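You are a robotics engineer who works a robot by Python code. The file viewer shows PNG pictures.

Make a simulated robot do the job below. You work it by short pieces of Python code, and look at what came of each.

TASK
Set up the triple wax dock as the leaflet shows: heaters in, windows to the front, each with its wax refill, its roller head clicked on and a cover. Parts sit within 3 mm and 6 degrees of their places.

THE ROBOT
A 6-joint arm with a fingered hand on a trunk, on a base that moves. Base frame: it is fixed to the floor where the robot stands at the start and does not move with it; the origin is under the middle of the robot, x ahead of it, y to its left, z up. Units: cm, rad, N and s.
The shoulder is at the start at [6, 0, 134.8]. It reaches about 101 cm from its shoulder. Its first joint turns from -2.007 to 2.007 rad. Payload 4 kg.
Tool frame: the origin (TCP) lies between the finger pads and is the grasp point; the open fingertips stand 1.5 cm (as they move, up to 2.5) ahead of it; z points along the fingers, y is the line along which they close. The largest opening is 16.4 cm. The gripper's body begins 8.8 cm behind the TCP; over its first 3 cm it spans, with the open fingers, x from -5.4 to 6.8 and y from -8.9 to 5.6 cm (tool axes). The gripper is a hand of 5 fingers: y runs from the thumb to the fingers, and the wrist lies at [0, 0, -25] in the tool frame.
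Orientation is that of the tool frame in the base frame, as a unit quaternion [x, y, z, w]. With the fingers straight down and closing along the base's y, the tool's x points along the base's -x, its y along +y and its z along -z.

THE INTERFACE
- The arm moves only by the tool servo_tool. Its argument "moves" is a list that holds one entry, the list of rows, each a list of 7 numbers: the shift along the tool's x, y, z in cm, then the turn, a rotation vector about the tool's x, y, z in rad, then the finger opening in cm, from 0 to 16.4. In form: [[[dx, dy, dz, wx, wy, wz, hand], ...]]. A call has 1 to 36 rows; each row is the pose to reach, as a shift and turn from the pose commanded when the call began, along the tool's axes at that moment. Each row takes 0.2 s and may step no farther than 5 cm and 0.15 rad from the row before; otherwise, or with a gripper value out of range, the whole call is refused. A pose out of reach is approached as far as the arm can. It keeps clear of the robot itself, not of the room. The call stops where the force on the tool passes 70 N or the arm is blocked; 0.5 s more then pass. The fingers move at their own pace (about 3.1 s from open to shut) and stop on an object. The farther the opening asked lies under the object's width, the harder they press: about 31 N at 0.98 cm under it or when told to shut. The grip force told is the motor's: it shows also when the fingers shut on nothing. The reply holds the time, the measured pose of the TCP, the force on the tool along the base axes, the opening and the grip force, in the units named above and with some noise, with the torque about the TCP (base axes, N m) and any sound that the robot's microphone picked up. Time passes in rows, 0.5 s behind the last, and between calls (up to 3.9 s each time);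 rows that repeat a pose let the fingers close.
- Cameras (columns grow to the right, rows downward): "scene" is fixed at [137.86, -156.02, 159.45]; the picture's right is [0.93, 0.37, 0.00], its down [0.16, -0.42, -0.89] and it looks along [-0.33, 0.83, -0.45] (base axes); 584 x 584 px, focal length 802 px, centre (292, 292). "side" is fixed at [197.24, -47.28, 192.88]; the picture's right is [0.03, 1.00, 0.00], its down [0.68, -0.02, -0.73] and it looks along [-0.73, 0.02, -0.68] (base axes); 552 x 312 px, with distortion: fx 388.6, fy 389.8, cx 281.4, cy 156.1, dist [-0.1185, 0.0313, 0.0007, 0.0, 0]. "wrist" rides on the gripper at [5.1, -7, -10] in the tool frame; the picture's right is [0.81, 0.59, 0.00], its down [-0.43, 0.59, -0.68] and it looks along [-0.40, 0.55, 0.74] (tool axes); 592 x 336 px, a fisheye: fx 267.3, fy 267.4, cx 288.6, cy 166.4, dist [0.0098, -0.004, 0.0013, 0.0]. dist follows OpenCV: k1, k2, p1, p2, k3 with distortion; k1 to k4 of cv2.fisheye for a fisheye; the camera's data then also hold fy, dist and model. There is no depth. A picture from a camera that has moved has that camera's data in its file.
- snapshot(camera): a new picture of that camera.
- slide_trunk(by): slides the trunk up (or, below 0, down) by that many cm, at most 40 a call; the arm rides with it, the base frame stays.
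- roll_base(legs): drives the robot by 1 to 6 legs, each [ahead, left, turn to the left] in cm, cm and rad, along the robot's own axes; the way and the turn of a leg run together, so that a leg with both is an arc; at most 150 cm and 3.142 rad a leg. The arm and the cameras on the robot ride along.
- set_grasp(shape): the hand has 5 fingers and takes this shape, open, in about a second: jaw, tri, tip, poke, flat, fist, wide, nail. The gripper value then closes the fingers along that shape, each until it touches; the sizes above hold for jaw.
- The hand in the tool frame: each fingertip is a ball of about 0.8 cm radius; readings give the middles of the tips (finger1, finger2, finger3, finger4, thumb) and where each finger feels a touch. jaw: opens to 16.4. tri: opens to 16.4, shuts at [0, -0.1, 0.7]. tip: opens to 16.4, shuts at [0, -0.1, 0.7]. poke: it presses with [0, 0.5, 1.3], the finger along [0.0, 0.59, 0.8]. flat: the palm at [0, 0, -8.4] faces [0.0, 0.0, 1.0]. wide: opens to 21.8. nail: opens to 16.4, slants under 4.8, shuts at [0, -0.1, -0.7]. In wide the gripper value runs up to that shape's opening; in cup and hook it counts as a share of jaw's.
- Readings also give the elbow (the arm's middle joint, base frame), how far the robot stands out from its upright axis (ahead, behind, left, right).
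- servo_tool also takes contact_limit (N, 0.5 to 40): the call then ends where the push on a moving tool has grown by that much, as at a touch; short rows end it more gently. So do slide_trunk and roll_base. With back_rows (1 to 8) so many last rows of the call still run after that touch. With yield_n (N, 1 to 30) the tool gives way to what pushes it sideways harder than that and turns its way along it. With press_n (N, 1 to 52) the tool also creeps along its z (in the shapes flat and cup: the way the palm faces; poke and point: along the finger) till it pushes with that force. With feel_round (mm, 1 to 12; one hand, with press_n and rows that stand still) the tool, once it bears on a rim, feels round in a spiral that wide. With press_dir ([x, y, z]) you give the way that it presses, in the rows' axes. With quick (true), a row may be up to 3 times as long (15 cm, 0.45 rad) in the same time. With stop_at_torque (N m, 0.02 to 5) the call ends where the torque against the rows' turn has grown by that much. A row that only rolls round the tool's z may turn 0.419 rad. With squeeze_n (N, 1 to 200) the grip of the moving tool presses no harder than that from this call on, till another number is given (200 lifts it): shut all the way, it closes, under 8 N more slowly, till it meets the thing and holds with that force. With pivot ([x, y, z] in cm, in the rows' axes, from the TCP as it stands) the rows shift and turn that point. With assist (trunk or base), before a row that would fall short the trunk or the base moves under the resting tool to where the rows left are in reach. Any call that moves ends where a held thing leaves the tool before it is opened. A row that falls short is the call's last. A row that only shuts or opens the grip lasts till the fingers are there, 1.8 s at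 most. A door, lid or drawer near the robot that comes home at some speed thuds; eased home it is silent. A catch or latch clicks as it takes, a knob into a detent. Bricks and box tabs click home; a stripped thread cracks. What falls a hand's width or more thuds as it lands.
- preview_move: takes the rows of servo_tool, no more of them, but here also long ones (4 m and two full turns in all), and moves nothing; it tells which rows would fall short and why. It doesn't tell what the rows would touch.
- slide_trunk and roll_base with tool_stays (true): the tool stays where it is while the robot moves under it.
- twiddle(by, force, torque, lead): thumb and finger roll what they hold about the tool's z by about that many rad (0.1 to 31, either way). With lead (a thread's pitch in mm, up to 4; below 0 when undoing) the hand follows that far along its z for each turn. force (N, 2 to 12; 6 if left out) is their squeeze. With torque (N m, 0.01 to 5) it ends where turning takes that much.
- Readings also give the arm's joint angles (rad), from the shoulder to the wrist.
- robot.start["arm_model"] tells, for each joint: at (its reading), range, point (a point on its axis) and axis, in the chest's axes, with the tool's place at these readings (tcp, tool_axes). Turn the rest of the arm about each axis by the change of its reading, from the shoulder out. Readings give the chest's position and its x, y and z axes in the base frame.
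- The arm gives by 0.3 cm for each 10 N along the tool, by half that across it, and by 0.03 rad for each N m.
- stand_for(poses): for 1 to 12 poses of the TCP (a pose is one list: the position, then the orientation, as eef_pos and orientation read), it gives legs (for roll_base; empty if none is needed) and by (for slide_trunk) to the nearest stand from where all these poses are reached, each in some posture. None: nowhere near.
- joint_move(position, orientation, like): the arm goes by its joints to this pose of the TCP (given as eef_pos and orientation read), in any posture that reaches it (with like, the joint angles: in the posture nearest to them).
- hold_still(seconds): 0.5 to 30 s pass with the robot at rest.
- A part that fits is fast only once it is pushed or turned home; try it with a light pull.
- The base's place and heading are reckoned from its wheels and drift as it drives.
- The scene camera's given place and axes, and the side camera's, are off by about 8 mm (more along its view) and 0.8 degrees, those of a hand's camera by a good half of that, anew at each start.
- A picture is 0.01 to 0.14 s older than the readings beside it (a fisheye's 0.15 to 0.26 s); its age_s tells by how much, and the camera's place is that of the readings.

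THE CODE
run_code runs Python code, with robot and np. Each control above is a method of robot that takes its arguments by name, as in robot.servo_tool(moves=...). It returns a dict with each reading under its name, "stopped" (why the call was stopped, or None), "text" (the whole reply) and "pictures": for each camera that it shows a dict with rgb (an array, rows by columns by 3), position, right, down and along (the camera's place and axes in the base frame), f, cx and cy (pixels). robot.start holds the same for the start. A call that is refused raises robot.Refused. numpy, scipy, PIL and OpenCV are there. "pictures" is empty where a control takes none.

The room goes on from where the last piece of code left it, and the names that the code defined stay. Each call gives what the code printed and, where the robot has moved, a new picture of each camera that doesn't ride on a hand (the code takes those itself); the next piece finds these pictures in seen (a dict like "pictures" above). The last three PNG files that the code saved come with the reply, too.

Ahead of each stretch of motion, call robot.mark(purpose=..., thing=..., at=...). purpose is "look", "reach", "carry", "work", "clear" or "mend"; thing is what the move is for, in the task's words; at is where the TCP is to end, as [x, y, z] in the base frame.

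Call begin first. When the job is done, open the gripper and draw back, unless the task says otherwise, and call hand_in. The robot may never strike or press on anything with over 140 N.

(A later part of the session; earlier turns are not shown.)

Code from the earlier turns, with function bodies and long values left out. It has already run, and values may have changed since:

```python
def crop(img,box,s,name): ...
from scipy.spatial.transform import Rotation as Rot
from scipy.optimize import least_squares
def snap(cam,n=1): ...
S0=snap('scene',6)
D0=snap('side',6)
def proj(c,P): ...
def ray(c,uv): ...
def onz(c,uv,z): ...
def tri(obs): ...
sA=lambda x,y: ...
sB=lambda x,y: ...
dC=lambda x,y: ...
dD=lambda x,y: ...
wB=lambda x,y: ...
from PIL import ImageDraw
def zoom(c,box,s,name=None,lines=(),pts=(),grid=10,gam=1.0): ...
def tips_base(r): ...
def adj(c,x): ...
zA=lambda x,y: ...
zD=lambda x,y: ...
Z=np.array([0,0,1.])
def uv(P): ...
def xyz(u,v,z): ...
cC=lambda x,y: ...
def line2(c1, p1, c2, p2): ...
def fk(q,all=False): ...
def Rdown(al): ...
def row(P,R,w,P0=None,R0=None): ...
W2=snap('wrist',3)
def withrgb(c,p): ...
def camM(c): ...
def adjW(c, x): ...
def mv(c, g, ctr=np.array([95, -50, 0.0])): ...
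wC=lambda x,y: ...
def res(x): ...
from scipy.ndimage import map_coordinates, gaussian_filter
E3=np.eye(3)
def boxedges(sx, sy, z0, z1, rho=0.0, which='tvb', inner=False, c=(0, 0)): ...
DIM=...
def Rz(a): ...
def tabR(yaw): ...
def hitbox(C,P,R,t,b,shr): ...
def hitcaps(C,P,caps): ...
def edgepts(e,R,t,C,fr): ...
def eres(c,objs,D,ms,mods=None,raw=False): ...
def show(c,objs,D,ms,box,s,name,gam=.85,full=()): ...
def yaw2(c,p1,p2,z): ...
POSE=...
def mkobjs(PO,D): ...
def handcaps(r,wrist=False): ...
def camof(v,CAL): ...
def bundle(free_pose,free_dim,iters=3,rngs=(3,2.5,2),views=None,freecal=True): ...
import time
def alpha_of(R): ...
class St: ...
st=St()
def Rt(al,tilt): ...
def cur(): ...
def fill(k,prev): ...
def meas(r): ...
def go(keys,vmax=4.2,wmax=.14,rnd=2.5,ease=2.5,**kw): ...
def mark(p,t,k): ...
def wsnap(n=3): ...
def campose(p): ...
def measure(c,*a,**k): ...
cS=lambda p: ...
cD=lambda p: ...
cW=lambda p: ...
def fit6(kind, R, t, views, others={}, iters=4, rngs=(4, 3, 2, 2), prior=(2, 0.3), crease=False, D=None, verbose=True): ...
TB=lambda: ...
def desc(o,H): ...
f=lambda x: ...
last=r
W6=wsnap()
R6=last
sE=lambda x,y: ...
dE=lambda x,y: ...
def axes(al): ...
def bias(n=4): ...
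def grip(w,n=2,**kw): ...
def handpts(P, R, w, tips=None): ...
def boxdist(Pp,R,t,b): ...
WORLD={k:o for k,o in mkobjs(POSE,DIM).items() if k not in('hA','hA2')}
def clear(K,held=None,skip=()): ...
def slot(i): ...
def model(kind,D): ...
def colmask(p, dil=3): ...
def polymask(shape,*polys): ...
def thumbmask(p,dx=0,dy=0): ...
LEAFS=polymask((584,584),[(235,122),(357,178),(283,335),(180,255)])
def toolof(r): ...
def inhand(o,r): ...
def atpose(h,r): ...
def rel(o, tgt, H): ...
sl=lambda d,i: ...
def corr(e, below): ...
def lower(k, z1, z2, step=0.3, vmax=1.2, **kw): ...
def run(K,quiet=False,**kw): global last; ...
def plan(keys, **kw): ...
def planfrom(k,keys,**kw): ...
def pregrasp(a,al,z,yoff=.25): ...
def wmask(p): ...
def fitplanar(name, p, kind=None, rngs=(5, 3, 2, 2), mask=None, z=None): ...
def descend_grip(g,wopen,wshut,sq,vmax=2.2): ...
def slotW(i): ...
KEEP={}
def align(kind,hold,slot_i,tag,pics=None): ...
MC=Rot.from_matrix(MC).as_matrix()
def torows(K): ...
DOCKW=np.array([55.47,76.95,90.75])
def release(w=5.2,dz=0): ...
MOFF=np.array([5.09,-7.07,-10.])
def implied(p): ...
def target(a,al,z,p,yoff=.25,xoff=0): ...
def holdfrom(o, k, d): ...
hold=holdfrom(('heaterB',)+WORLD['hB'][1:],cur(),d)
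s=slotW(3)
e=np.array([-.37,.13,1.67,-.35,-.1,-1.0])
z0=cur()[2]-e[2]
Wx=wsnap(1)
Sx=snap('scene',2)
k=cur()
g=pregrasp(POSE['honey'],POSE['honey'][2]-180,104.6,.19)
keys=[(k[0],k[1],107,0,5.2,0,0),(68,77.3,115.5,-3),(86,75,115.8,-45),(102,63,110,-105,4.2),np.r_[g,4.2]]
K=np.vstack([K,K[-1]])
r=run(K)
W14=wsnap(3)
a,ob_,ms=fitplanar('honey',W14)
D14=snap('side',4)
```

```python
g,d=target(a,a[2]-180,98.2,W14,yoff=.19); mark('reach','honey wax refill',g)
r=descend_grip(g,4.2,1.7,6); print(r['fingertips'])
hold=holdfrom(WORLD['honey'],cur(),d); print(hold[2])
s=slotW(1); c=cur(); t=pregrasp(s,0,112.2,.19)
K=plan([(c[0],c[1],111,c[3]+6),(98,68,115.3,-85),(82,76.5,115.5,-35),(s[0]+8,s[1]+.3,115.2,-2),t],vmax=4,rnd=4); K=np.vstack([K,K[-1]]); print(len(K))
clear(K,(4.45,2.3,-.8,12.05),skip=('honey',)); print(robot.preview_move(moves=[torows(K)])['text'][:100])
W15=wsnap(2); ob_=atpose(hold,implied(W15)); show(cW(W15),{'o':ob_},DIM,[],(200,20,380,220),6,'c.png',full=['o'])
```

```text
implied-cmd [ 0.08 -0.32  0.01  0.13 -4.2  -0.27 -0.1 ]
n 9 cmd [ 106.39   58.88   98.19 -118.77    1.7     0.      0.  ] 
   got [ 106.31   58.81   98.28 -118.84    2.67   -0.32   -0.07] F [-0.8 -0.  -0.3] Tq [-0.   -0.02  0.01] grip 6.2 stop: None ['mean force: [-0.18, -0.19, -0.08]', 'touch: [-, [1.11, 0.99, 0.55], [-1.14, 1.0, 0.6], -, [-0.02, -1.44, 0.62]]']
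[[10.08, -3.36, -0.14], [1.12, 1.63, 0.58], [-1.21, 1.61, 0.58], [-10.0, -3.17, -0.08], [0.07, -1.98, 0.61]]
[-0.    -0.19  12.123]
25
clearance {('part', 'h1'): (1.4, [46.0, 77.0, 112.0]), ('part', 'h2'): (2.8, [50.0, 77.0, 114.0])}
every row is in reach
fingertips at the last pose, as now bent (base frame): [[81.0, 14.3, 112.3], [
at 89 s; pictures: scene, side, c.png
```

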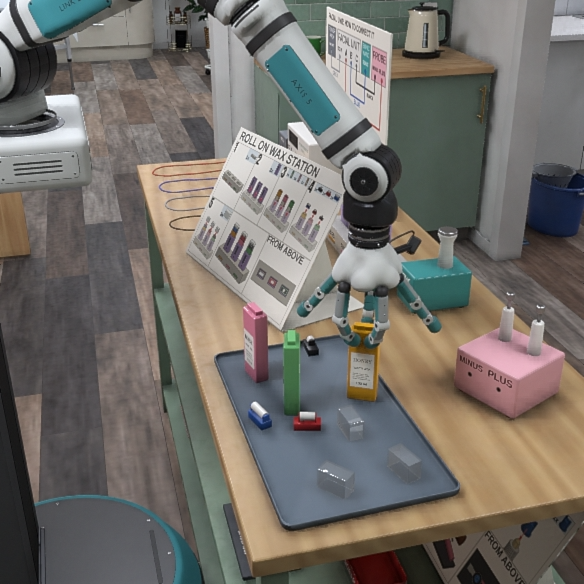

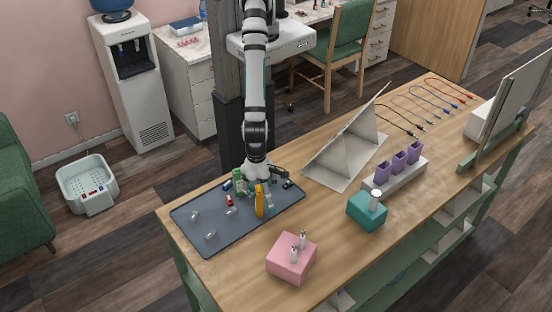

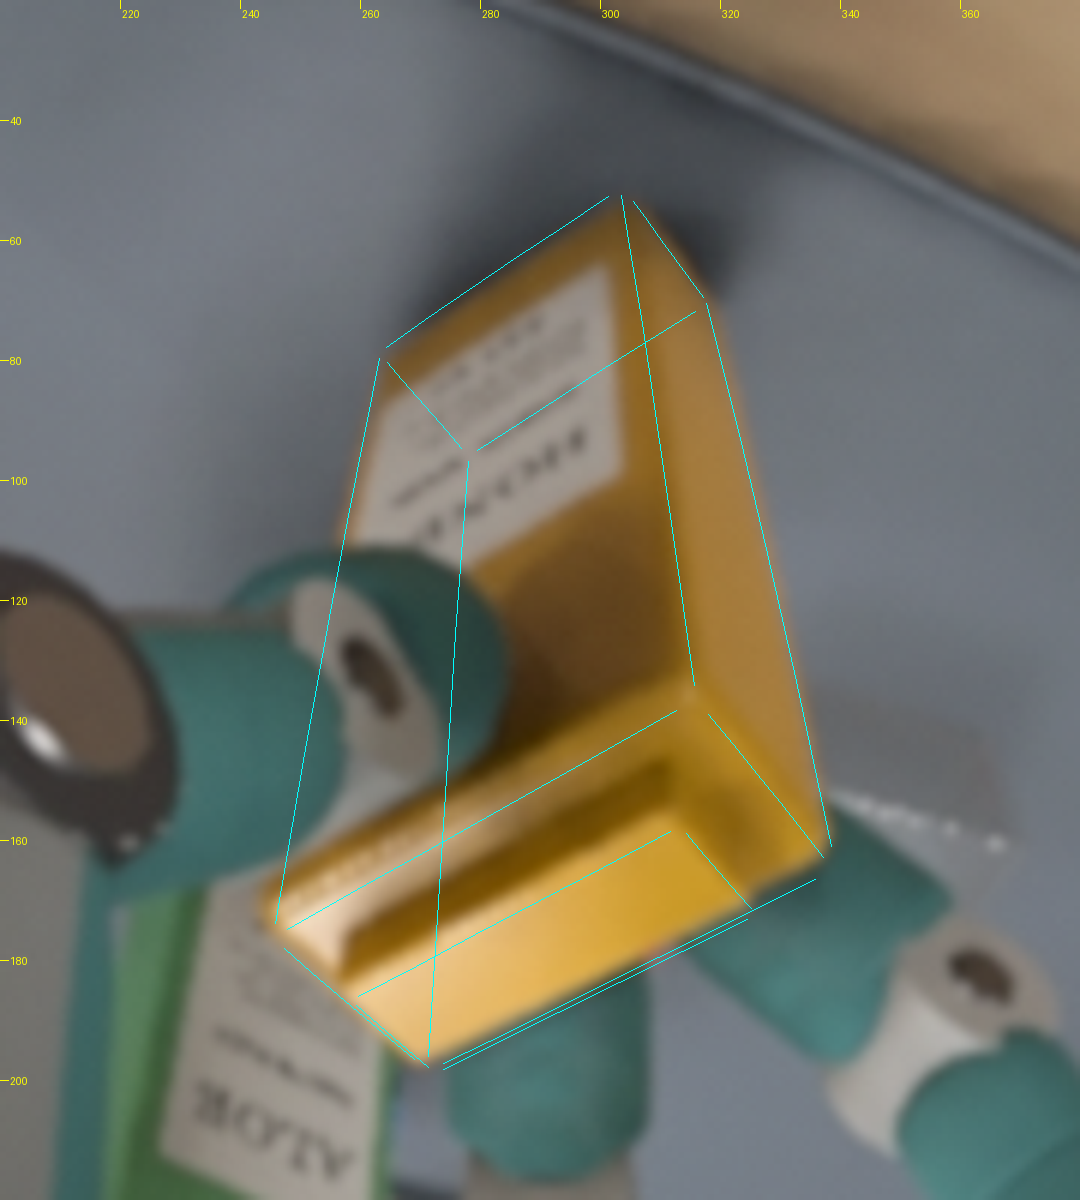

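```python
mark('carry','honey wax refill',(s[0],s[1],101)); r=run(K); WORLD.pop('honey')
def align2(hold,i,tag,pics=None):
    if pics is None: W=wsnap(3); S=snap('scene',4); D=snap('side',4); R=last
    else: W,S,D,R=pics
    H=DIM['rH']; o=atpose(hold,implied(W)); dock=WORLD['dock']; dock0=mkobjs(POSE,DIM)['dock']; hn='h%d'%i
    vw=[(cW(W),[],thumbmask(W,5,6))]; vf=[(cS(S),handcaps(R),LEAFS),(cD(D),handcaps(R),None)]
    oth={k:v for k,v in WORLD.items() if k[0] in 'hr' and k[1:] in('1','2','3')}
    o,_=fit6('refill',o[1],o[2],vw,{},prior=(.5,.01),rngs=(5,4,3),iters=3,verbose=False)
    ow,m1=fit6('refill',o[1],o[2],vw,{},prior=(.3,.02),rngs=(3,2,2,2)); print('wrist',desc(ow,H))
    dw,m2=fit6('dock',dock[1],dock[2],vw,dict(oth,h=ow),rngs=(6,4,2,2),prior=(.4,.003)); print('dock',desc(dw,0))
    sh=dw[2]-dock[2]; o2={k:(v[0],v[1],v[2]+sh) for k,v in oth.items() if k!=hn}; h=oth[hn]
    hw,m5=fit6('heater',h[1],h[2]+sh,vw,dict(o2,h=ow,d=dw),rngs=(4,3,2,2),prior=(.1,.006)); print('heater',desc(hw,DIM['hH']))
    sf=dock0[2]-dw[2]; othf={k:(v[0],v[1],v[2]+sf) for k,v in o2.items()}; hf=(hw[0],hw[1],hw[2]+sf)
    of,m3=fit6('refill',ow[1],ow[2]+sf,vf,dict(othf,h=hf),prior=(.5,.02),rngs=(3,2,2)); print('fixed',desc(of,H))
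    hf,m4=fit6('heater',hf[1],hf[2],vf,dict(othf,h=of,d=dock0),prior=(.15,.008),rngs=(2,2,2)); print('heater',desc(hf,DIM['hH']))
    top=lambda h:(h[0],h[1],h[2]+h[1][:,2]*DIM['hH'])
    ew,ef=rel(ow,top(hw),H),rel(of,top(hf),H); print('rel wrist',ew,'\nrel fixed',ef)
    rn=lambda n,ms:[(n,)+m[1:] for m in ms]
    show(cW(W),{'o':ow,'d':dw,'h':hw},DIM,m1[0]+rn('d',m2[0])+rn('h',m5[0]),(190,0,400,210),6,'a.png'); show(cS(S),{'o':of,'h':hf},DIM,m3[0]+rn('h',m4[0]),(320,110,410,275),6,'b.png')
    KEEP[tag]=(W,S,D,R,ow,dw,of,hw,hf); return ew,ef
ew,ef=align2(hold,1,'r1')
```

```text
n 25 cmd [ 46.48  77.26 112.2    0.     1.7    0.     0.  ] 
   got [ 46.48  77.26 112.38  -0.04   2.66  -0.26   0.26] F [ 0.1 -0.4 -0.8] Tq [ 0.01 -0.01  0.  ] grip 5.8 stop: None ['touch: [-, [1.14, 1.02, 0.59], [-1.23, 1.04, 0.61], -, [0.02, -1.46, 0.56]]']
fit [(87, 0.2)] sd [0.02 0.01 0.05] [0.15 0.33 0.54]
wrist bottom [46.46 77.29 99.88] top [ 46.63  77.34 112.15] yaw 178.30 lean(u,v) [0.8  0.24]
fit [(177, 0.28)] sd [0.02 0.01 0.04] [0.14 0.17 0.08]
dock bottom [55.58 76.76 90.82] top [55.58 76.76 90.82] yaw -0.10 lean(u,v) [ 0.13 -0.07]
fit [(45, 0.12)] sd [0.05 0.04 0.07] [0.23 0.28 0.29]
heater bottom [46.71 76.79 87.85] top [46.69 76.81 98.81] yaw -0.02 lean(u,v) [-0.12  0.1 ]
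fit [(30, 0.13), (21, 0.2)] sd [0.05 0.07 0.04] [0.65 0.47 0.51]
fixed bottom [ 46.68  76.88 100.15] top [ 46.82  76.56 112.41] yaw 179.60 lean(u,v) [ 0.66 -1.49]
fit [(11, 0.29), (15, 0.09)] sd [0.06 0.07 0.04] [0.37 0.34 0.41]
heater bottom [46.81 76.54 87.75] top [46.74 76.51 98.71] yaw -0.30 lean(u,v) [-0.36 -0.14]
rel wrist [-0.231  0.477  1.076 -1.679  0.917  0.141] 
rel fixed [-0.059  0.374  1.435 -0.097  1.016 -1.347]
at 95 s; pictures: scene, side, a.png, b.png
```

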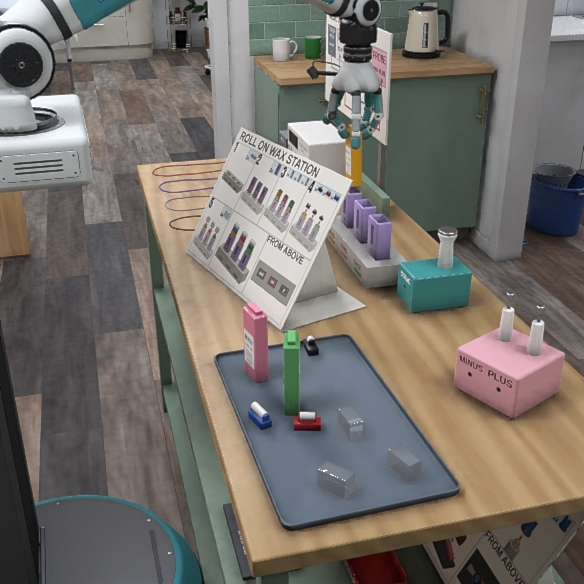

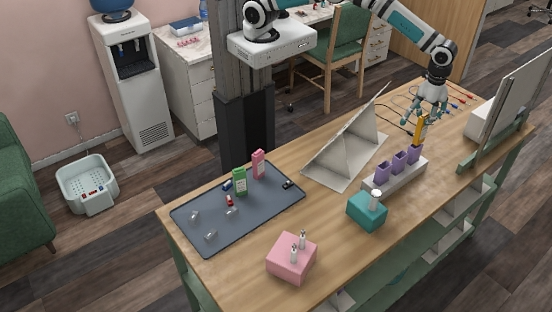

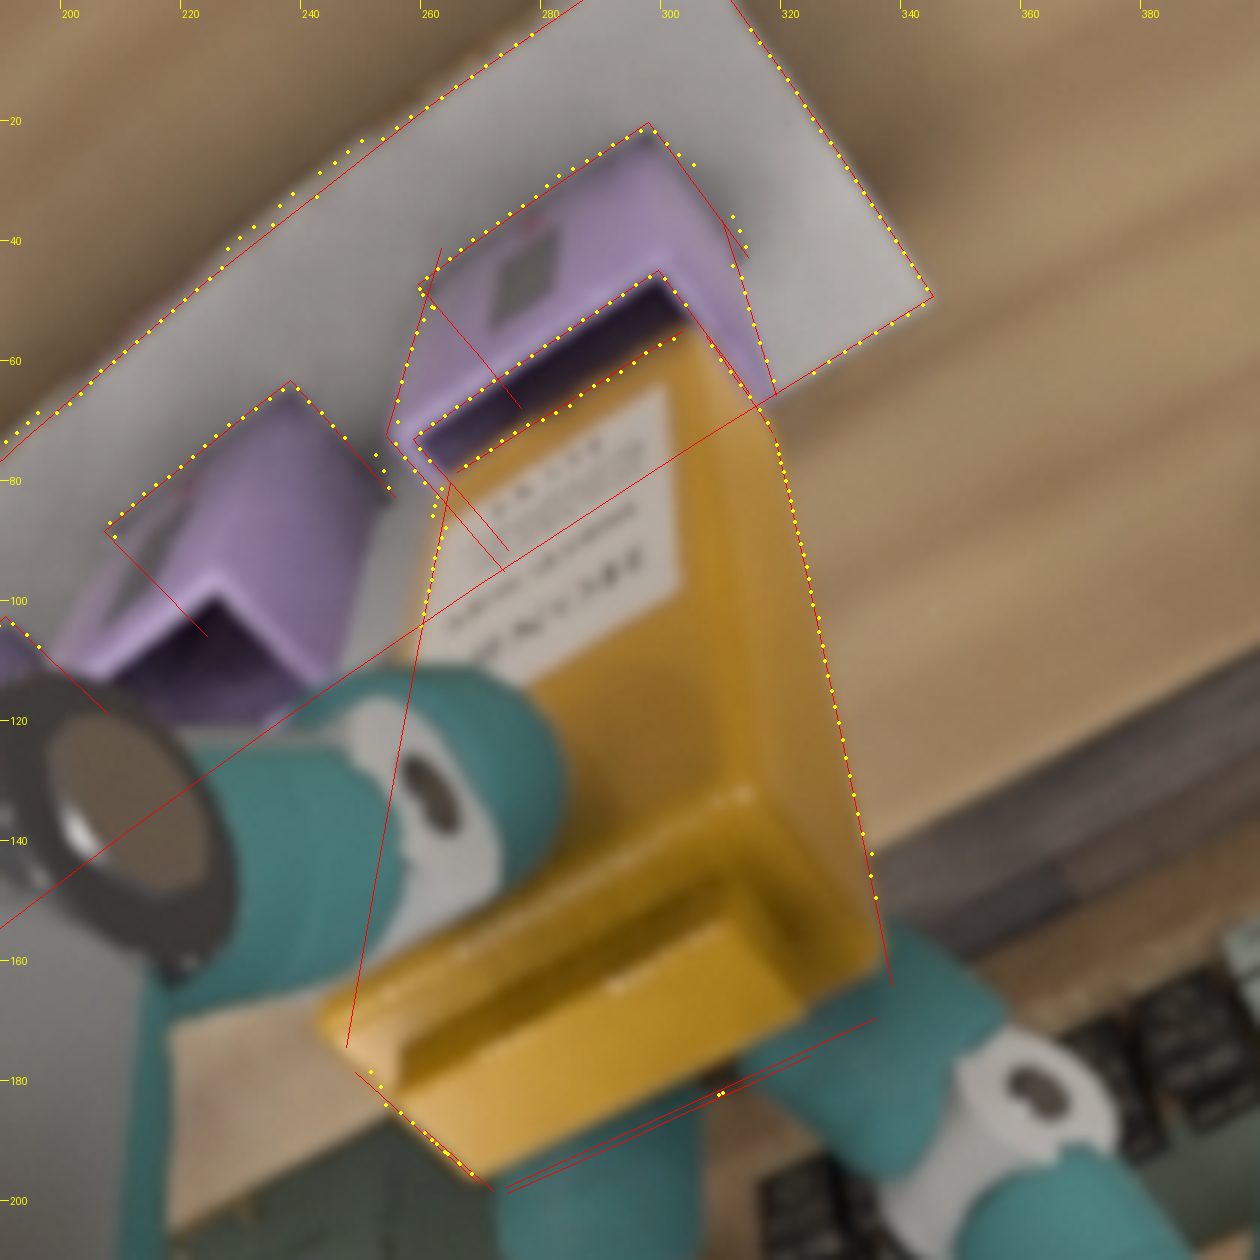

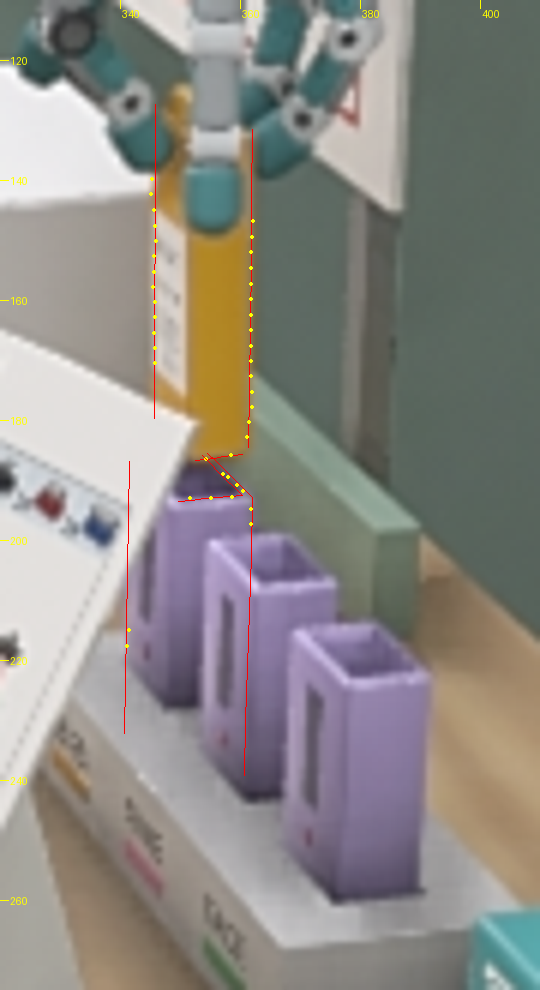

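```python
COL=dict(honey=(200,140,20),pink=(205,105,135),green=(80,160,75),heater=(150,118,178),blue=(30,60,150),red=(170,30,35),black=None)
DIM.update(lw=3.5,l0=2.0,l1=8.0,nL=3.4,nW=1.25,nH=.6,rho=.22)
def model2(kind,D):
    # edges: (A,B,n1,n2,rho,type); type 0 outline, 1 opening (dark inside), 2 label (bright inside), 3 crease (any contrast)
    if kind=='refill':
        e=boxedges(D['rL'],D['rW'],0,D['rH'],D['rho'],'tvb',0)+boxedges(D['nL'],D['nW'],D['rH']-.3,D['rH']+D['nH'],.06,'t',3)
        for s in(1,-1):
            y=s*D['rW']/2; h=D['lw']/2; n=s*E3[1]; A=np.array
            e+=[(A([-h,y,D['l0']]),A([h,y,D['l0']]),-E3[2],n,0,2),(A([-h,y,D['l1']]),A([h,y,D['l1']]),E3[2],n,0,2),(A([h,y,D['l0']]),A([h,y,D['l1']]),E3[0],n,0,2),(A([-h,y,D['l0']]),A([-h,y,D['l1']]),-E3[0],n,0,2)]
        return e,[(D['rL'],D['rW'],0,D['rH']),(D['nL'],D['nW'],D['rH'],D['rH']+D['nH'])]
    if kind in('heater','heaterB'):
        return boxedges(D['hL'],D['hW'],0,D['hH'],.12,'tv',0)+boxedges(D['hl'],D['hw'],0,D['hH'],0,'t',1),[(D['hL'],D['hW'],0,D['hH'])]
    if kind=='dock':
        e=boxedges(D['dL'],D['dW'],-D['dH'],0,0,'t',0)
        return e,[(D['dL'],D['dW'],-D['dH'],0)]
    return MODELS[kind](D)
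MODELS={}
def measure2(c,objs,D,names,rng,caps=(),mask=None,cols={},step=2.5,thr=3.5):
    img=gaussian_filter(((c['rgb']/255.)**2.2*255*2.2).astype(np.float32),(.5,.5,0)); C=c['position']; out=[]; Hh,Ww=img.shape[:2]
    mods={k:model2(o[0],D) for k,o in objs.items()}
    for nm in names:
        kind,R,t=objs[nm]; col=cols.get(nm)
        if col is not None: cv=np.array(col,float); cv=cv/cv.mean()-1; cv/=np.linalg.norm(cv)
        for ei,e in enumerate(mods[nm][0]):
            v=C-(R@((e[0]+e[1])/2)+t); v/=np.linalg.norm(v); f1,f2=(R@e[2])@v,(R@e[3])@v; ty=int(e[5]); sil=f1*f2<0
            if ty in(1,2):
                if f2<.12: continue
            elif ty==4: pass
            else:
                if max(f1,f2)<.03: continue
                if not sil and ty!=3: continue
            P,d=edgepts(e,R,t,C,np.array([0,1.]))
            if ((P-C)@c['along']).min()<.5: continue
            q=proj(c,P); L=np.linalg.norm(q[1]-q[0])
            if L<5: continue
            n=max(2,int((L-3.6)/step)+1); fr=np.linspace(1.8/L,1-1.8/L,n); P,d=edgepts(e,R,t,C,fr)
            q=proj(c,P); tg=proj(c,P+.01*d)-q; tg/=np.linalg.norm(tg,axis=1,keepdims=True); nr=np.stack([-tg[:,1],tg[:,0]],1)
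            ov=R@e[2] if ty in(1,2) else (R@(e[2]*abs(f2)+e[3]*abs(f1)))
            nr*=np.sign(((proj(c,P+.02*ov)-q)*nr).sum(1)+1e-12)[:,None]     # pointing outward
            ok=(q[:,0]>4)&(q[:,0]<Ww-4)&(q[:,1]>4)&(q[:,1]<Hh-4)
            if c.get('model')=='fisheye': ok&=np.hypot(q[:,0]-c['cx'],q[:,1]-c['cy'])<280
            pxs=np.linalg.norm(P-C,axis=1).mean()/c['f']; Pn=P+(C-P)/np.linalg.norm(C-P,axis=1,keepdims=True)*.45
            for k,(kk,R2,t2) in objs.items():
                for b in mods[k][1]:
                    near=boxdist(P,R2,t2,b)<.6
                    ok&=~np.where(near,hitbox(C,Pn,R2,t2,b,.12),hitbox(C,P,R2,t2,b,-min(2*pxs,.3)))
            if len(caps): ok&=~hitcaps(C,P,caps)
            if mask is not None: ok&=~mask[np.clip(q[:,1].astype(int),0,Hh-1),np.clip(q[:,0].astype(int),0,Ww-1)]
            if ok.sum()<1: continue
            fr,q,nr,tg=fr[ok],q[ok],nr[ok],tg[ok]; s=np.arange(-rng-1.5,rng+1.51,.25); prof=0
            for a in(-1,0,1):
                X=q[:,None,:]+s[None,:,None]*nr[:,None,:]+a*tg[:,None,:]-.5
                prof=prof+np.stack([map_coordinates(img[...,k],[X[...,1],X[...,0]],order=1,mode='nearest') for k in range(3)],-1)/3
            G=prof[:,4:]-prof[:,:-4]; sg=s[2:-2]; pol=None
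            if ty==1: Gm=np.maximum(G.mean(2),0)
            elif ty==2: Gm=np.maximum(-G.min(2)*(G.mean(2)<0),0)
            else:
                Gm=np.linalg.norm(G,axis=2)/1.73
                if col is not None and sil and ty==0:
                    pg=np.maximum(prof,1e-3)**(1/2.2); sim=(pg/pg.mean(2,keepdims=True)-1)@cv; sp=np.pad(sim,((0,0),(3,3)),'edge'); pol=sp[:,:-10]-sp[:,10:]
            F=[];Q=[];N=[];Wt=[]
            for i in range(len(fr)):
                gm=Gm[i]; pk=[j for j in range(2,len(gm)-2) if gm[j]>=gm[j-1] and gm[j]>gm[j+1] and gm[j]>thr and (pol is None or pol[i,j]>.02)]
                if not pk: continue
                j=max(pk,key=lambda j:(gm[j]**.5 if pol is None else pol[i,j])*np.exp(-.5*(sg[j]/(.7*rng))**2))
                lo,hi=max(j-3,0),min(j+4,len(gm)); pf=np.polyfit(sg[lo:hi]-sg[j],gm[lo:hi],2); off=sg[j]+(np.clip(-pf[1]/2/pf[0],-.4,.4) if pf[0]<0 else 0)
                F.append(fr[i]);Q.append(q[i]+off*nr[i]);N.append(nr[i]);Wt.append(min(1,gm[j]/15)*(.5 if ty==3 and not sil else 1))
            if F: out.append((nm,ei,np.array(F),np.array(Q),np.array(N),np.array(Wt)/max(1,(len(F)/6)**.5)))
    return out
def eres2(c,objs,mods,ms,raw=False):
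    r=[]
    for nm,ei,fr,Q,N,Wt in ms:
        kind,R,t=objs[nm]; P,_=edgepts(mods[kind][0][ei],R,t,c['position'],fr); r.append(((proj(c,P)-Q)*N).sum(1)*(1 if raw else Wt))
    return np.concatenate(r) if r else np.zeros(0)
def joint(objs,free,views,cols,rngs=(4,3,2,2),dims=(),verbose=True):
    # free: name -> (sd of place, sd of lean, sd of yaw). A view with 'sd' may move as well. Updates DIM for `dims`.
    fn=list(free); mv_=[v for v in views if 'sd' in v]; n=6*len(fn)+6*len(mv_); x=np.r_[np.zeros(n),[DIM[k] for k in dims]]; x00=x.copy()
    sd=np.concatenate([np.r_[np.ones(3)*free[k][0],[free[k][1]]*2,free[k][2]] for k in fn]+[np.repeat(v['sd'],3) for v in mv_]+[np.ones(len(dims))*.3])
    def un(x):
        ob=dict(objs); D=dict(DIM); D.update(zip(dims,x[n:]))
        for i,k in enumerate(fn): ob[k]=(objs[k][0],Rot.from_rotvec(x[6*i+3:6*i+6]).as_matrix()@objs[k][1],objs[k][2]+TB()@x[6*i:6*i+3])
        cs=[]; i=len(fn)
        for v in views:
            if 'sd' in v: cs.append(adjW(v['c'],x[6*i:6*i+6])); i+=1
            else: cs.append(v['c'])
        return ob,cs,D,{k:model2(k,D) for k in set(o[0] for o in ob.values())}
    for rg in rngs:
        ob,cs,D,mods=un(x)
        for v,c in zip(views,cs): v['ms']=measure2(c,{k:o for k,o in ob.items() if k in v.get('present',ob)},D,v['names'],rg*(1.3 if c.get('model')=='fisheye' else .65),v.get('caps',()),v.get('mask'),cols)
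        def f(x):
            ob,cs,D,mods=un(x); r=np.concatenate([eres2(c,ob,mods,v['ms'])/(.4 if c.get('model')=='fisheye' else .25)/max(1,rg/2) for v,c in zip(views,cs)])
            return np.r_[np.sign(r)*np.sqrt(2*np.log1p(r*r/2)),(x-x00)/sd]
        o=least_squares(f,x,x_scale=np.minimum(sd,np.where(sd>.06,.1,.01)),max_nfev=6); x=o.x
    ob,cs,D,mods=un(x); DIM.update(D); Cov=np.linalg.inv(o.jac.T@o.jac); s=np.sqrt(np.diag(Cov))
    for v,c in zip(views,cs): v['cfit']=c
    if verbose:
        print('res',[(len(e),round(float(np.median(abs(e))),2)) for v,c in zip(views,cs) for e in [eres2(c,ob,mods,v['ms'],True)] if len(e)])
        for i,k in enumerate(fn): print(' ',k,desc(ob[k],0).split('top')[0],desc(ob[k],0).split(']',2)[2],'sd',s[6*i:6*i+3].round(2),np.degrees(s[6*i+3:6*i+6]).round(1))
        if dims: print({k:(round(float(DIM[k]),3),round(float(s[n+j]),3)) for j,k in enumerate(dims)})
    return ob
def show2(v,ob,box,s,name,full=(),gam=.85):
    c=v.get('cfit',v['c']); im=zoom(c,box,s,grid=20,gam=gam); d=ImageDraw.Draw(im); o=np.array(box[:2])
    for nm in full:
        kind,R,t=ob[nm]
        for e in model2(kind,DIM)[0]:
            P,_=edgepts(e,R,t,c['position'],np.linspace(0,1,6)); d.line([tuple(p) for p in (proj(c,P)-o)*s],fill=(0,255,255))
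    for nm,ei,fr,Q,N,Wt in v.get('ms',()):
        kind,R,t=ob[nm]; P,_=edgepts(model2(kind,DIM)[0][ei],R,t,c['position'],np.linspace(max(0,fr[0]-.05),min(1,fr[-1]+.05),6))
        d.line([tuple(p) for p in (proj(c,P)-o)*s],fill=(255,0,0))
        for p in (Q-o)*s: d.ellipse([p[0]-1.5,p[1]-1.5,p[0]+1.5,p[1]+1.5],fill=(255,255,0))
    if name: im.save(name)
    return im
def frontmask(p):   # the thumb and the first finger, which lie before the work in the wrist picture
    rgb=p['rgb']; w=p['read']['fingertips']; c=dict(p); R=Rot.from_matrix(camM(p)@MC.T); P=p['position']-R.apply(MOFF); c=cW(p)
    tp=proj(c,P+R.apply(np.array(w[4])))[0]; r=np.hypot(*w[4][:2])
    dx,dy=-(r-2.0)*13.5,-(r-2.0)*9.5
    th=np.array([(120,336),(140,210),(152,143),(172,120),(184,108),(205,107),(224,120),(238,117),(250,108),(272,108),(284,118),(287,133),(281,148),(258,163),(222,173),(220,336)])+[dx,dy]
    th[[0,-1],1]=336; th[[0,-1],0]=[110,222]
    return polymask(rgb.shape,th,[(402,0),(404,60),(412,130),(392,230),(380,336),(592,336),(592,0)])
# sizes of the refill, from the still views on the tray
ob=mkobjs(POSE,DIM); ob={k:v for k,v in ob.items() if k in('hA','hA2','hB','hC','honey','pink','green')}; allr=['honey','pink','green']; cols={k:COL[k] for k in allr}
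vs=[dict(c=cS(S0),names=allr,present=allr+['hA','hB','hC']),dict(c=cD(D0),names=allr,present=allr+['hA','hB','hC']),
    dict(c=cW(W6),names=allr,caps=handcaps(R6,True),present=allr+['hA2','hB','hC'],sd=(.1,.002)),dict(c=cW(W2),names=['pink','green'],caps=handcaps({**R6,'eef_pos':[94.41,-56.58,110.07],'orientation':[-.32,.948,0,0],'fingertips':robot.start['fingertips']},True),present=allr+['hA','hB','hC'],sd=(.1,.002)),
    dict(c=cW(W14),names=['honey'],mask=frontmask(W14),present=allr,sd=(.15,.002)),dict(c=cW(W15),names=['honey'],mask=frontmask(W15),present=allr,sd=(.15,.002))]
t0=time.time(); ob=joint(ob,{k:(np.array([.3,.3,.02]),.001,.03) for k in allr},vs,cols,rngs=(5,3,2,2),dims=('rL','rW','rH','lw','l0','l1','nL','nW','nH','rho')); print(time.time()-t0)
show2(vs[5],ob,(200,20,380,220),6,'a.png'); show2(vs[0],ob,(230,290,400,430),6,'b.png'); show2(vs[2],ob,(170,30,430,240),4.5,'c.png')
```

```text
res [(271, 0.17), (101, 0.17), (352, 0.24), (216, 0.22), (131, 0.18), (199, 0.43)]
  honey bottom [106.31  58.61  86.16]   yaw 61.14 lean(u,v) [-0.12  0.05] sd [0.02 0.01 0.01] [0.  0.  0.2]
  pink bottom [95.98 43.93 86.18]   yaw 12.73 lean(u,v) [-0.02  0.01] sd [0.02 0.01 0.01] [0.1 0.  0.2]
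  green bottom [106.28  47.23  86.16]   yaw -14.90 lean(u,v) [0.   0.01] sd [0.02 0.01 0.01] [0.1 0.1 0.3]
{'rL': (4.654, 0.018), 'rW': (2.418, 0.012), 'rH': (12.314, 0.023), 'lw': (3.585, 0.013), 'l0': (2.495, 0.021), 'l1': (8.427, 0.02), 'nL': (3.42, 0.017), 'nW': (1.189, 0.011), 'nH': (0.519, 0.017), 'rho': (0.471, 0.026)}
24.40530514717102
at 95 s; pictures: a.png, b.png, c.png
```

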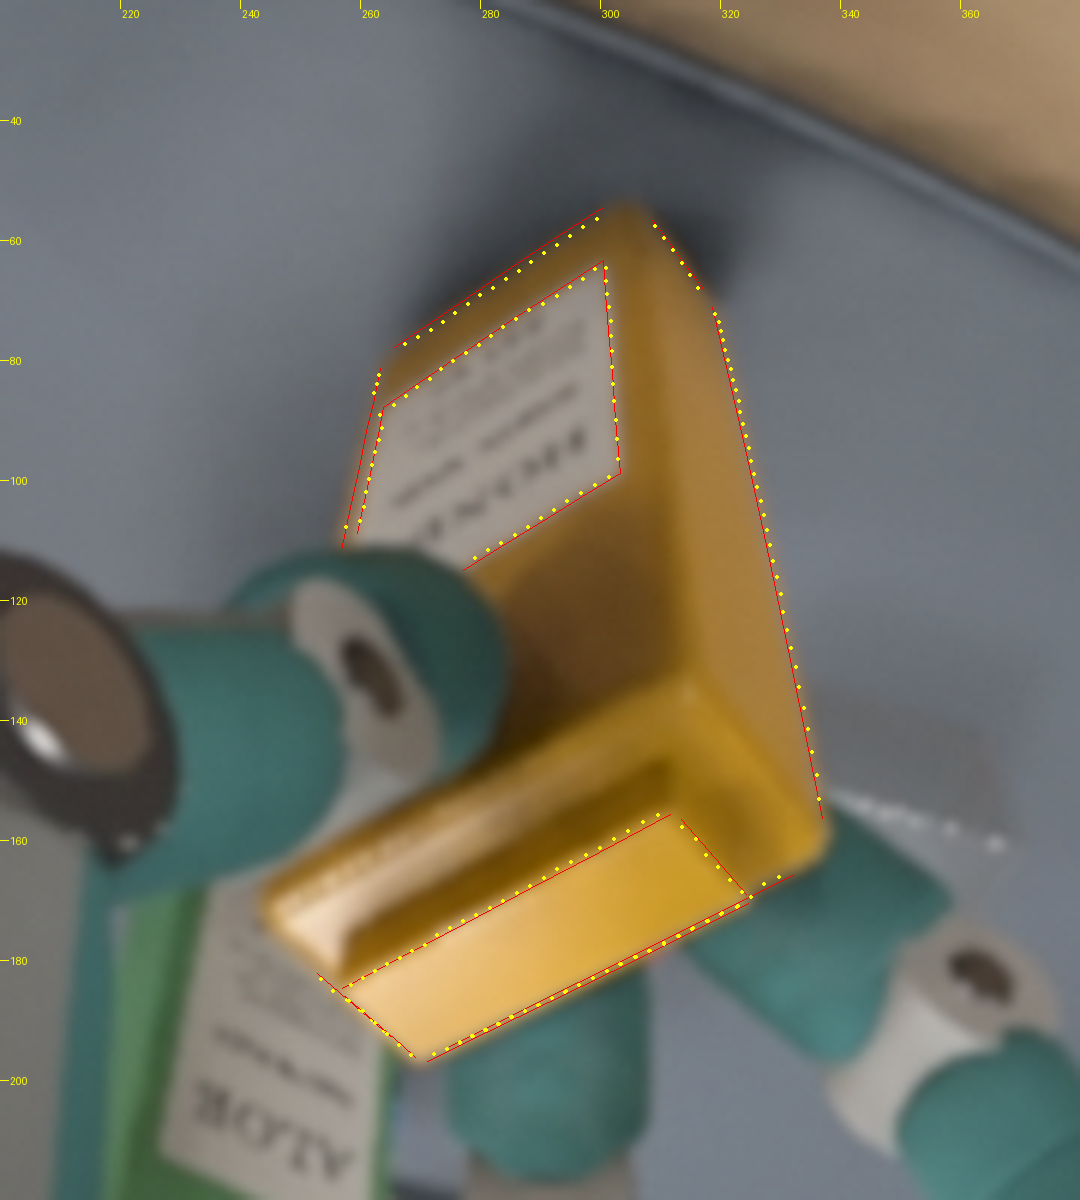

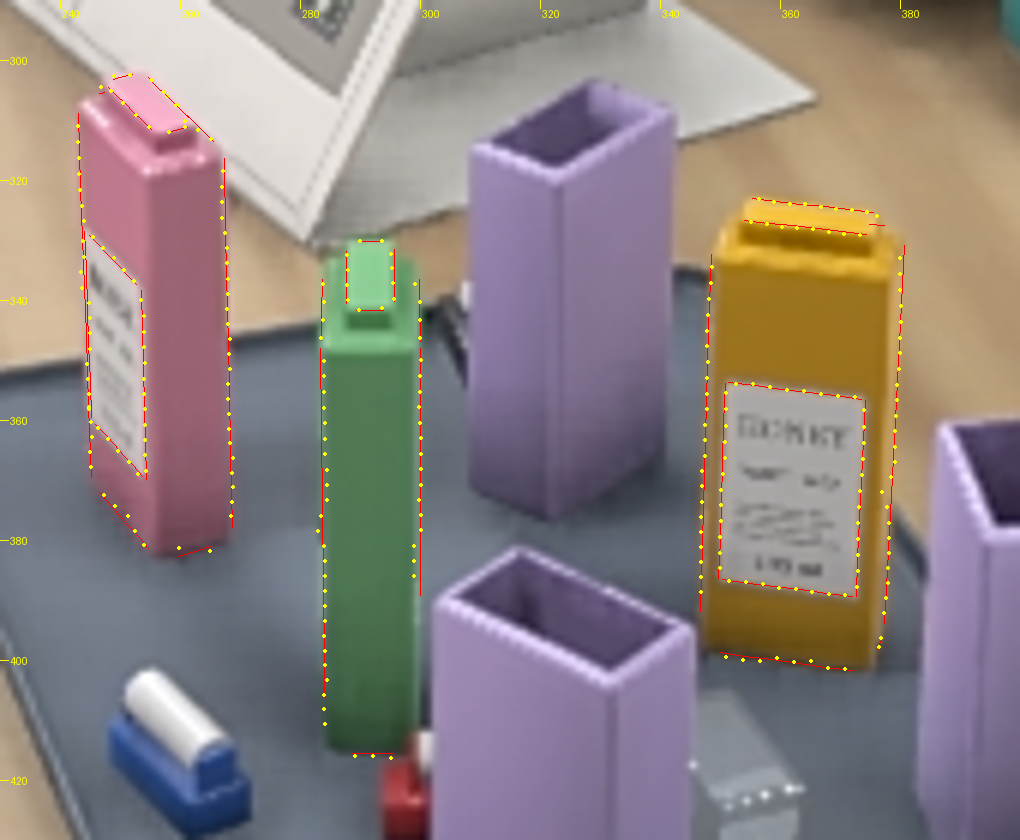

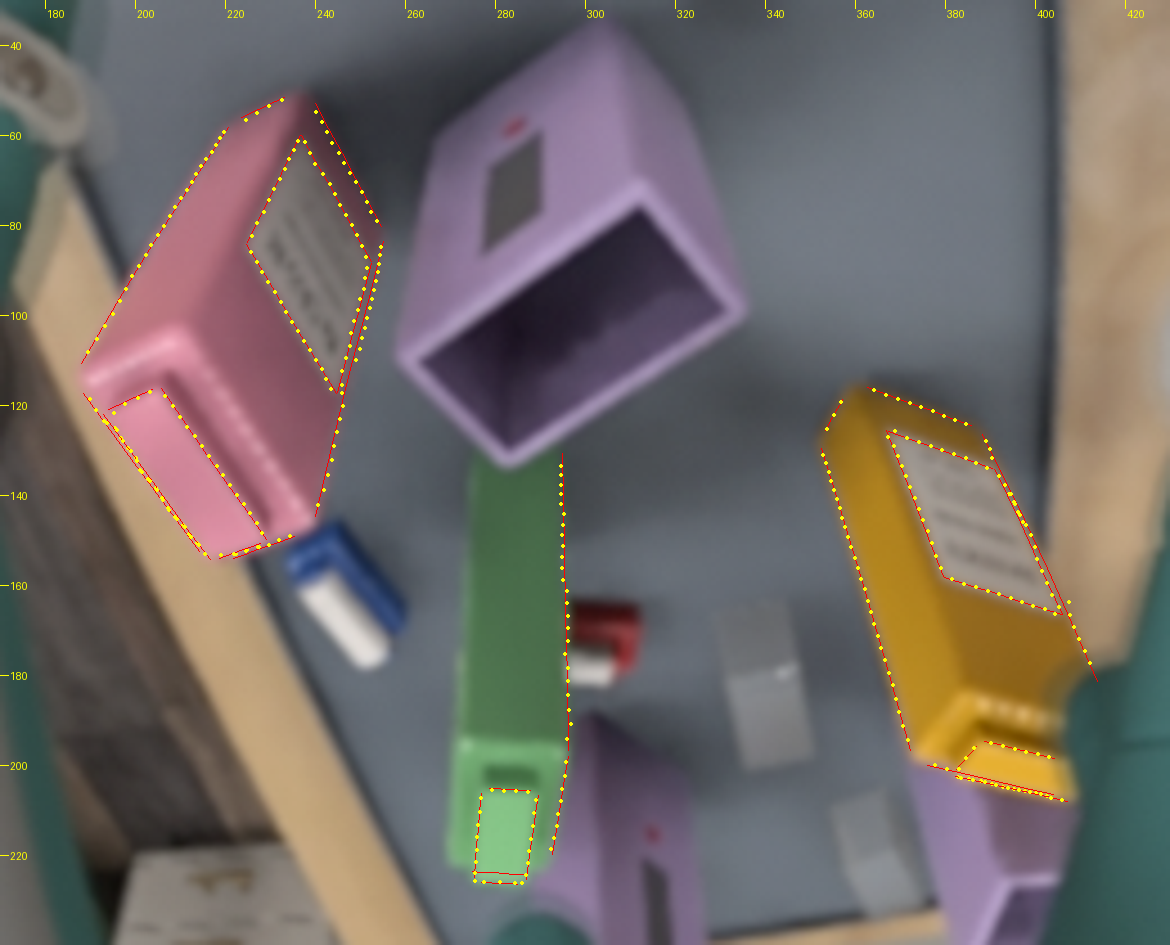

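```python
DIM.update(rho=.2,rL=4.45,rW=2.25,rH=12.25); ob['honey2']=ob['honey']; cols['honey2']=COL['honey']
vs[5].update(names=['honey2'],present=['honey2']); vs[5].pop('sd')
fr_={k:(np.array([.3,.3,.02]),.001,.03) for k in allr}; fr_['honey2']=(.3,.03,.03)
ob=joint(ob,fr_,vs,cols,rngs=(3,2,2),dims=('rL','rW','rH','lw','l0','l1','nL','nW','nH'))
DOCK0=mkobjs(POSE,DIM)['dock']
DK={'dock':DOCK0}
for i in(1,2,3): DK['h%d'%i]=('heater',DOCK0[1],sl(DOCK0,i)[2]-3*Z)
DCOL={'h1':COL['heater'],'h2':COL['heater'],'h3':COL['heater'],'r1':COL['honey'],'r2':COL['pink'],'r3':COL['green'],'k1':COL['blue'],'k2':COL['red']}
def atdock(name,hold,tag,pics=None,prior=(.4,.025,.03),rngs=(5,3,2,2),dims=(),box=(190,0,400,210),full=()):
    if pics is None: W=wsnap(3); S=snap('scene',4); D=snap('side',4); R=last
    else: W,S,D,R=pics
    cw=cW(W); sh=DOCK0[2]-xyz(*DOCKW); cw['position']=cw['position']+sh; o=atpose(hold,implied(W)); ob=dict(DK); ob[name]=(o[0],o[1],o[2]+sh)
    names=list(ob); Rs=dict(R,eef_pos=np.array(R['eef_pos'])+sh)
    vs=[dict(c=cw,names=names,mask=frontmask(W),sd=(.3,.003)),dict(c=cS(S),names=names,caps=handcaps(Rs),mask=LEAFS),dict(c=cD(D),names=names,caps=handcaps(Rs))]
    fr={k:(np.array([.08,.08,.06]),.004,.012) for k in DK if k!='dock'}; fr['dock']=(.03,.001,.002); fr[name]=prior
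    ob=joint(ob,fr,vs,DCOL,rngs=rngs,dims=dims); KEEP[tag]=(W,S,D,R,ob,vs)
    show2(vs[0],ob,box,1260/(box[2]-box[0]),'a.png',full=full); show2(vs[1],ob,(320,110,410,275),7,'b.png',full=full); return ob
top=lambda h,H:(h[0],h[1],h[2]+h[1][:,2]*H)
ob=atdock('r1',hold,'r1b',KEEP['r1'][:4]); e=rel(ob['r1'],top(ob['h1'],DIM['hH']),0); print(e)
```

```text
res [(284, 0.22), (107, 0.17), (362, 0.24), (249, 0.21), (153, 0.26), (209, 0.22)]
  honey bottom [106.31  58.61  86.17]   yaw 60.90 lean(u,v) [-0.1   0.03] sd [0.02 0.01 0.01] [0.  0.  0.2]
  pink bottom [95.97 43.93 86.2 ]   yaw 12.33 lean(u,v) [-0.02 -0.  ] sd [0.02 0.01 0.01] [0.1 0.  0.2]
  green bottom [106.26  47.23  86.16]   yaw -14.71 lean(u,v) [0.01 0.02] sd [0.02 0.01 0.01] [0.1 0.1 0.2]
  honey2 bottom [106.37  58.66  86.16]   yaw 61.50 lean(u,v) [-1.31  0.95] sd [0.01 0.02 0.03] [0.1 0.1 0.2]
{'rL': (4.508, 0.011), 'rW': (2.348, 0.009), 'rH': (12.132, 0.016), 'lw': (3.577, 0.013), 'l0': (2.427, 0.02), 'l1': (8.391, 0.017), 'nL': (3.347, 0.017), 'nW': (1.18, 0.012), 'nH': (0.7, 0.012)}
res [(328, 0.14), (123, 0.11), (91, 0.16)]
  h1 bottom [46.82 76.52 87.8 ]   yaw -0.22 lean(u,v) [-0.02 -0.07] sd [0.03 0.03 0.03] [0.2 0.2 0.4]
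  h2 bottom [55.68 76.51 87.78]   yaw -0.59 lean(u,v) [0.   0.01] sd [0.04 0.03 0.02] [0.2 0.2 0.4]
  h3 bottom [64.66 76.5  87.75]   yaw 0.01 lean(u,v) [0.02 0.04] sd [0.04 0.03 0.02] [0.2 0.2 0.4]
  dock bottom [55.7  76.55 90.72]   yaw 0.04 lean(u,v) [-0. -0.] sd [0.02 0.02 0.02] [0.1 0.1 0.1]
  r1 bottom [ 46.62  76.88 100.06]   yaw -179.92 lean(u,v) [ 0.12 -1.59] sd [0.02 0.02 0.03] [0.1 0.1 0.2]
[-0.204  0.376  1.302  0.308  0.144 -1.524]
at 95 s; pictures: a.png, b.png
```

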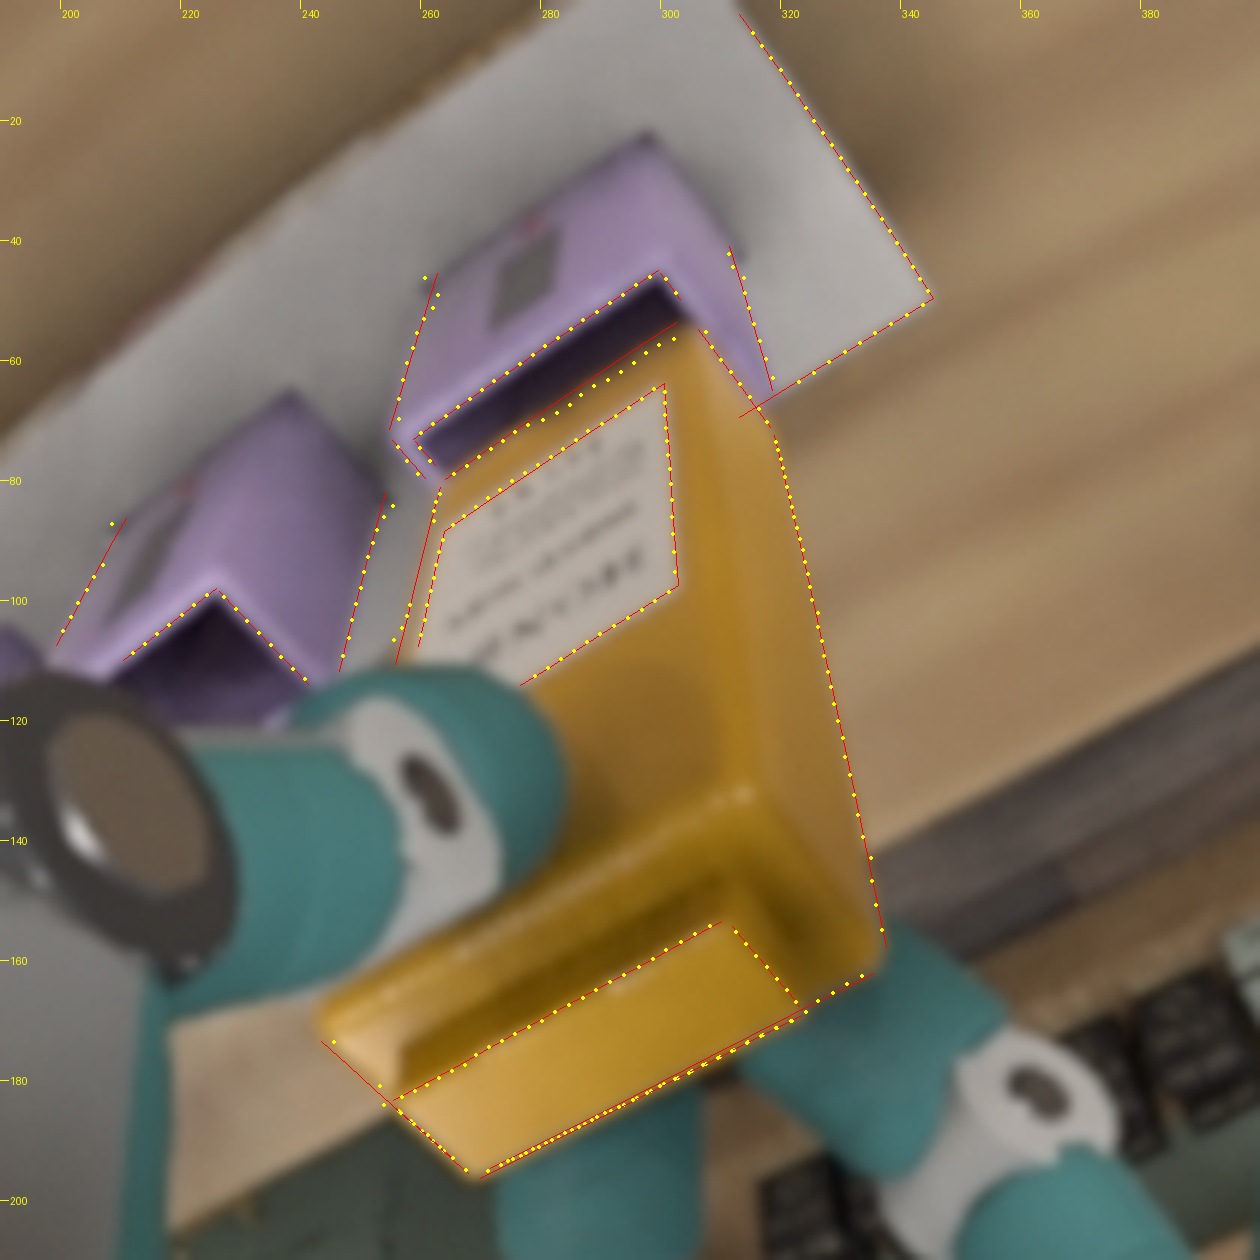

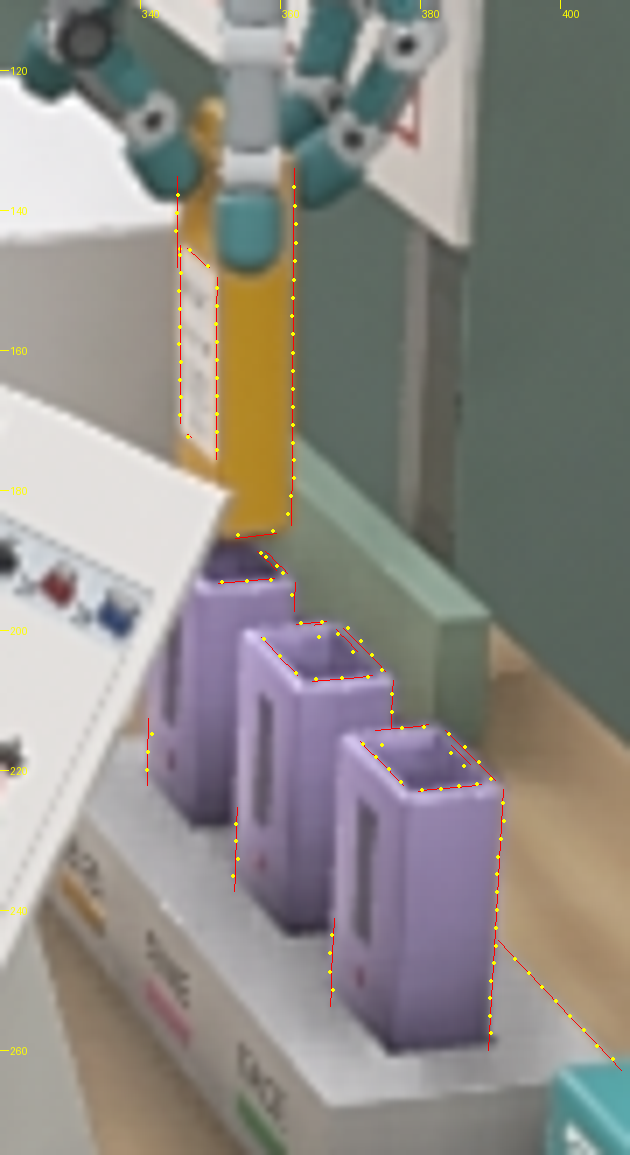

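```python
def insert(k,z0,depths,lim=3.,vmax=.6,**kw):
    a=k.copy(); a[2]=z0-depths[0]; K=plan([a],vmax=vmax,ease=1.5); D=np.tile(a,(len(depths)-1,1)); D[:,2]=z0-np.array(depths[1:])
    r=run(np.vstack([K,D]),contact_limit=lim,**kw); print('depth',round(z0-cur()[2],2)); return r
RD=list(np.r_[-.5,-.25,0,.25,.55,np.arange(1,8.6,.5),np.arange(8.8,10.7,.3)])
k=corr(e,12.1); z0=cur()[2]-e[2]; print(k,z0,len(RD))
mark('carry','honey wax refill',(k[0],k[1],z0-9.8)); r=insert(k,z0,RD)
Wx=wsnap(2); Sx=snap('scene',2)
zoom(cS(Sx),(300,130,420,290),6,'a.png'); zoom(Wx,(160,20,420,250),4,'c.png',grid=20,gam=.9)
```

```text
[ 46.653  77.206 112.2    -0.308   1.7    -1.524  -0.144] 110.89799272638423 28
n 30 cmd [ 46.65  77.21 100.85  -0.31   1.7   -1.52  -0.14] 
   got [ 46.68  77.12 100.95  -0.2    2.79  -1.28  -0.26] F [-1.2  1.5  0.2] Tq [ 0.02 -0.01 -0.01] grip 6.2 stop: stopped in row 30: the force on the tool changed by as much as was asked; the commanded pose now lies on the row's line, as far along as the tool got ['touch: [-, [1.08, 1.05, 0.56], [-1.23, 1.06, 0.59], -, [0.02, -1.42, 0.56]]']
depth 10.05
at 102 s; pictures: scene, side, a.png, c.png
```

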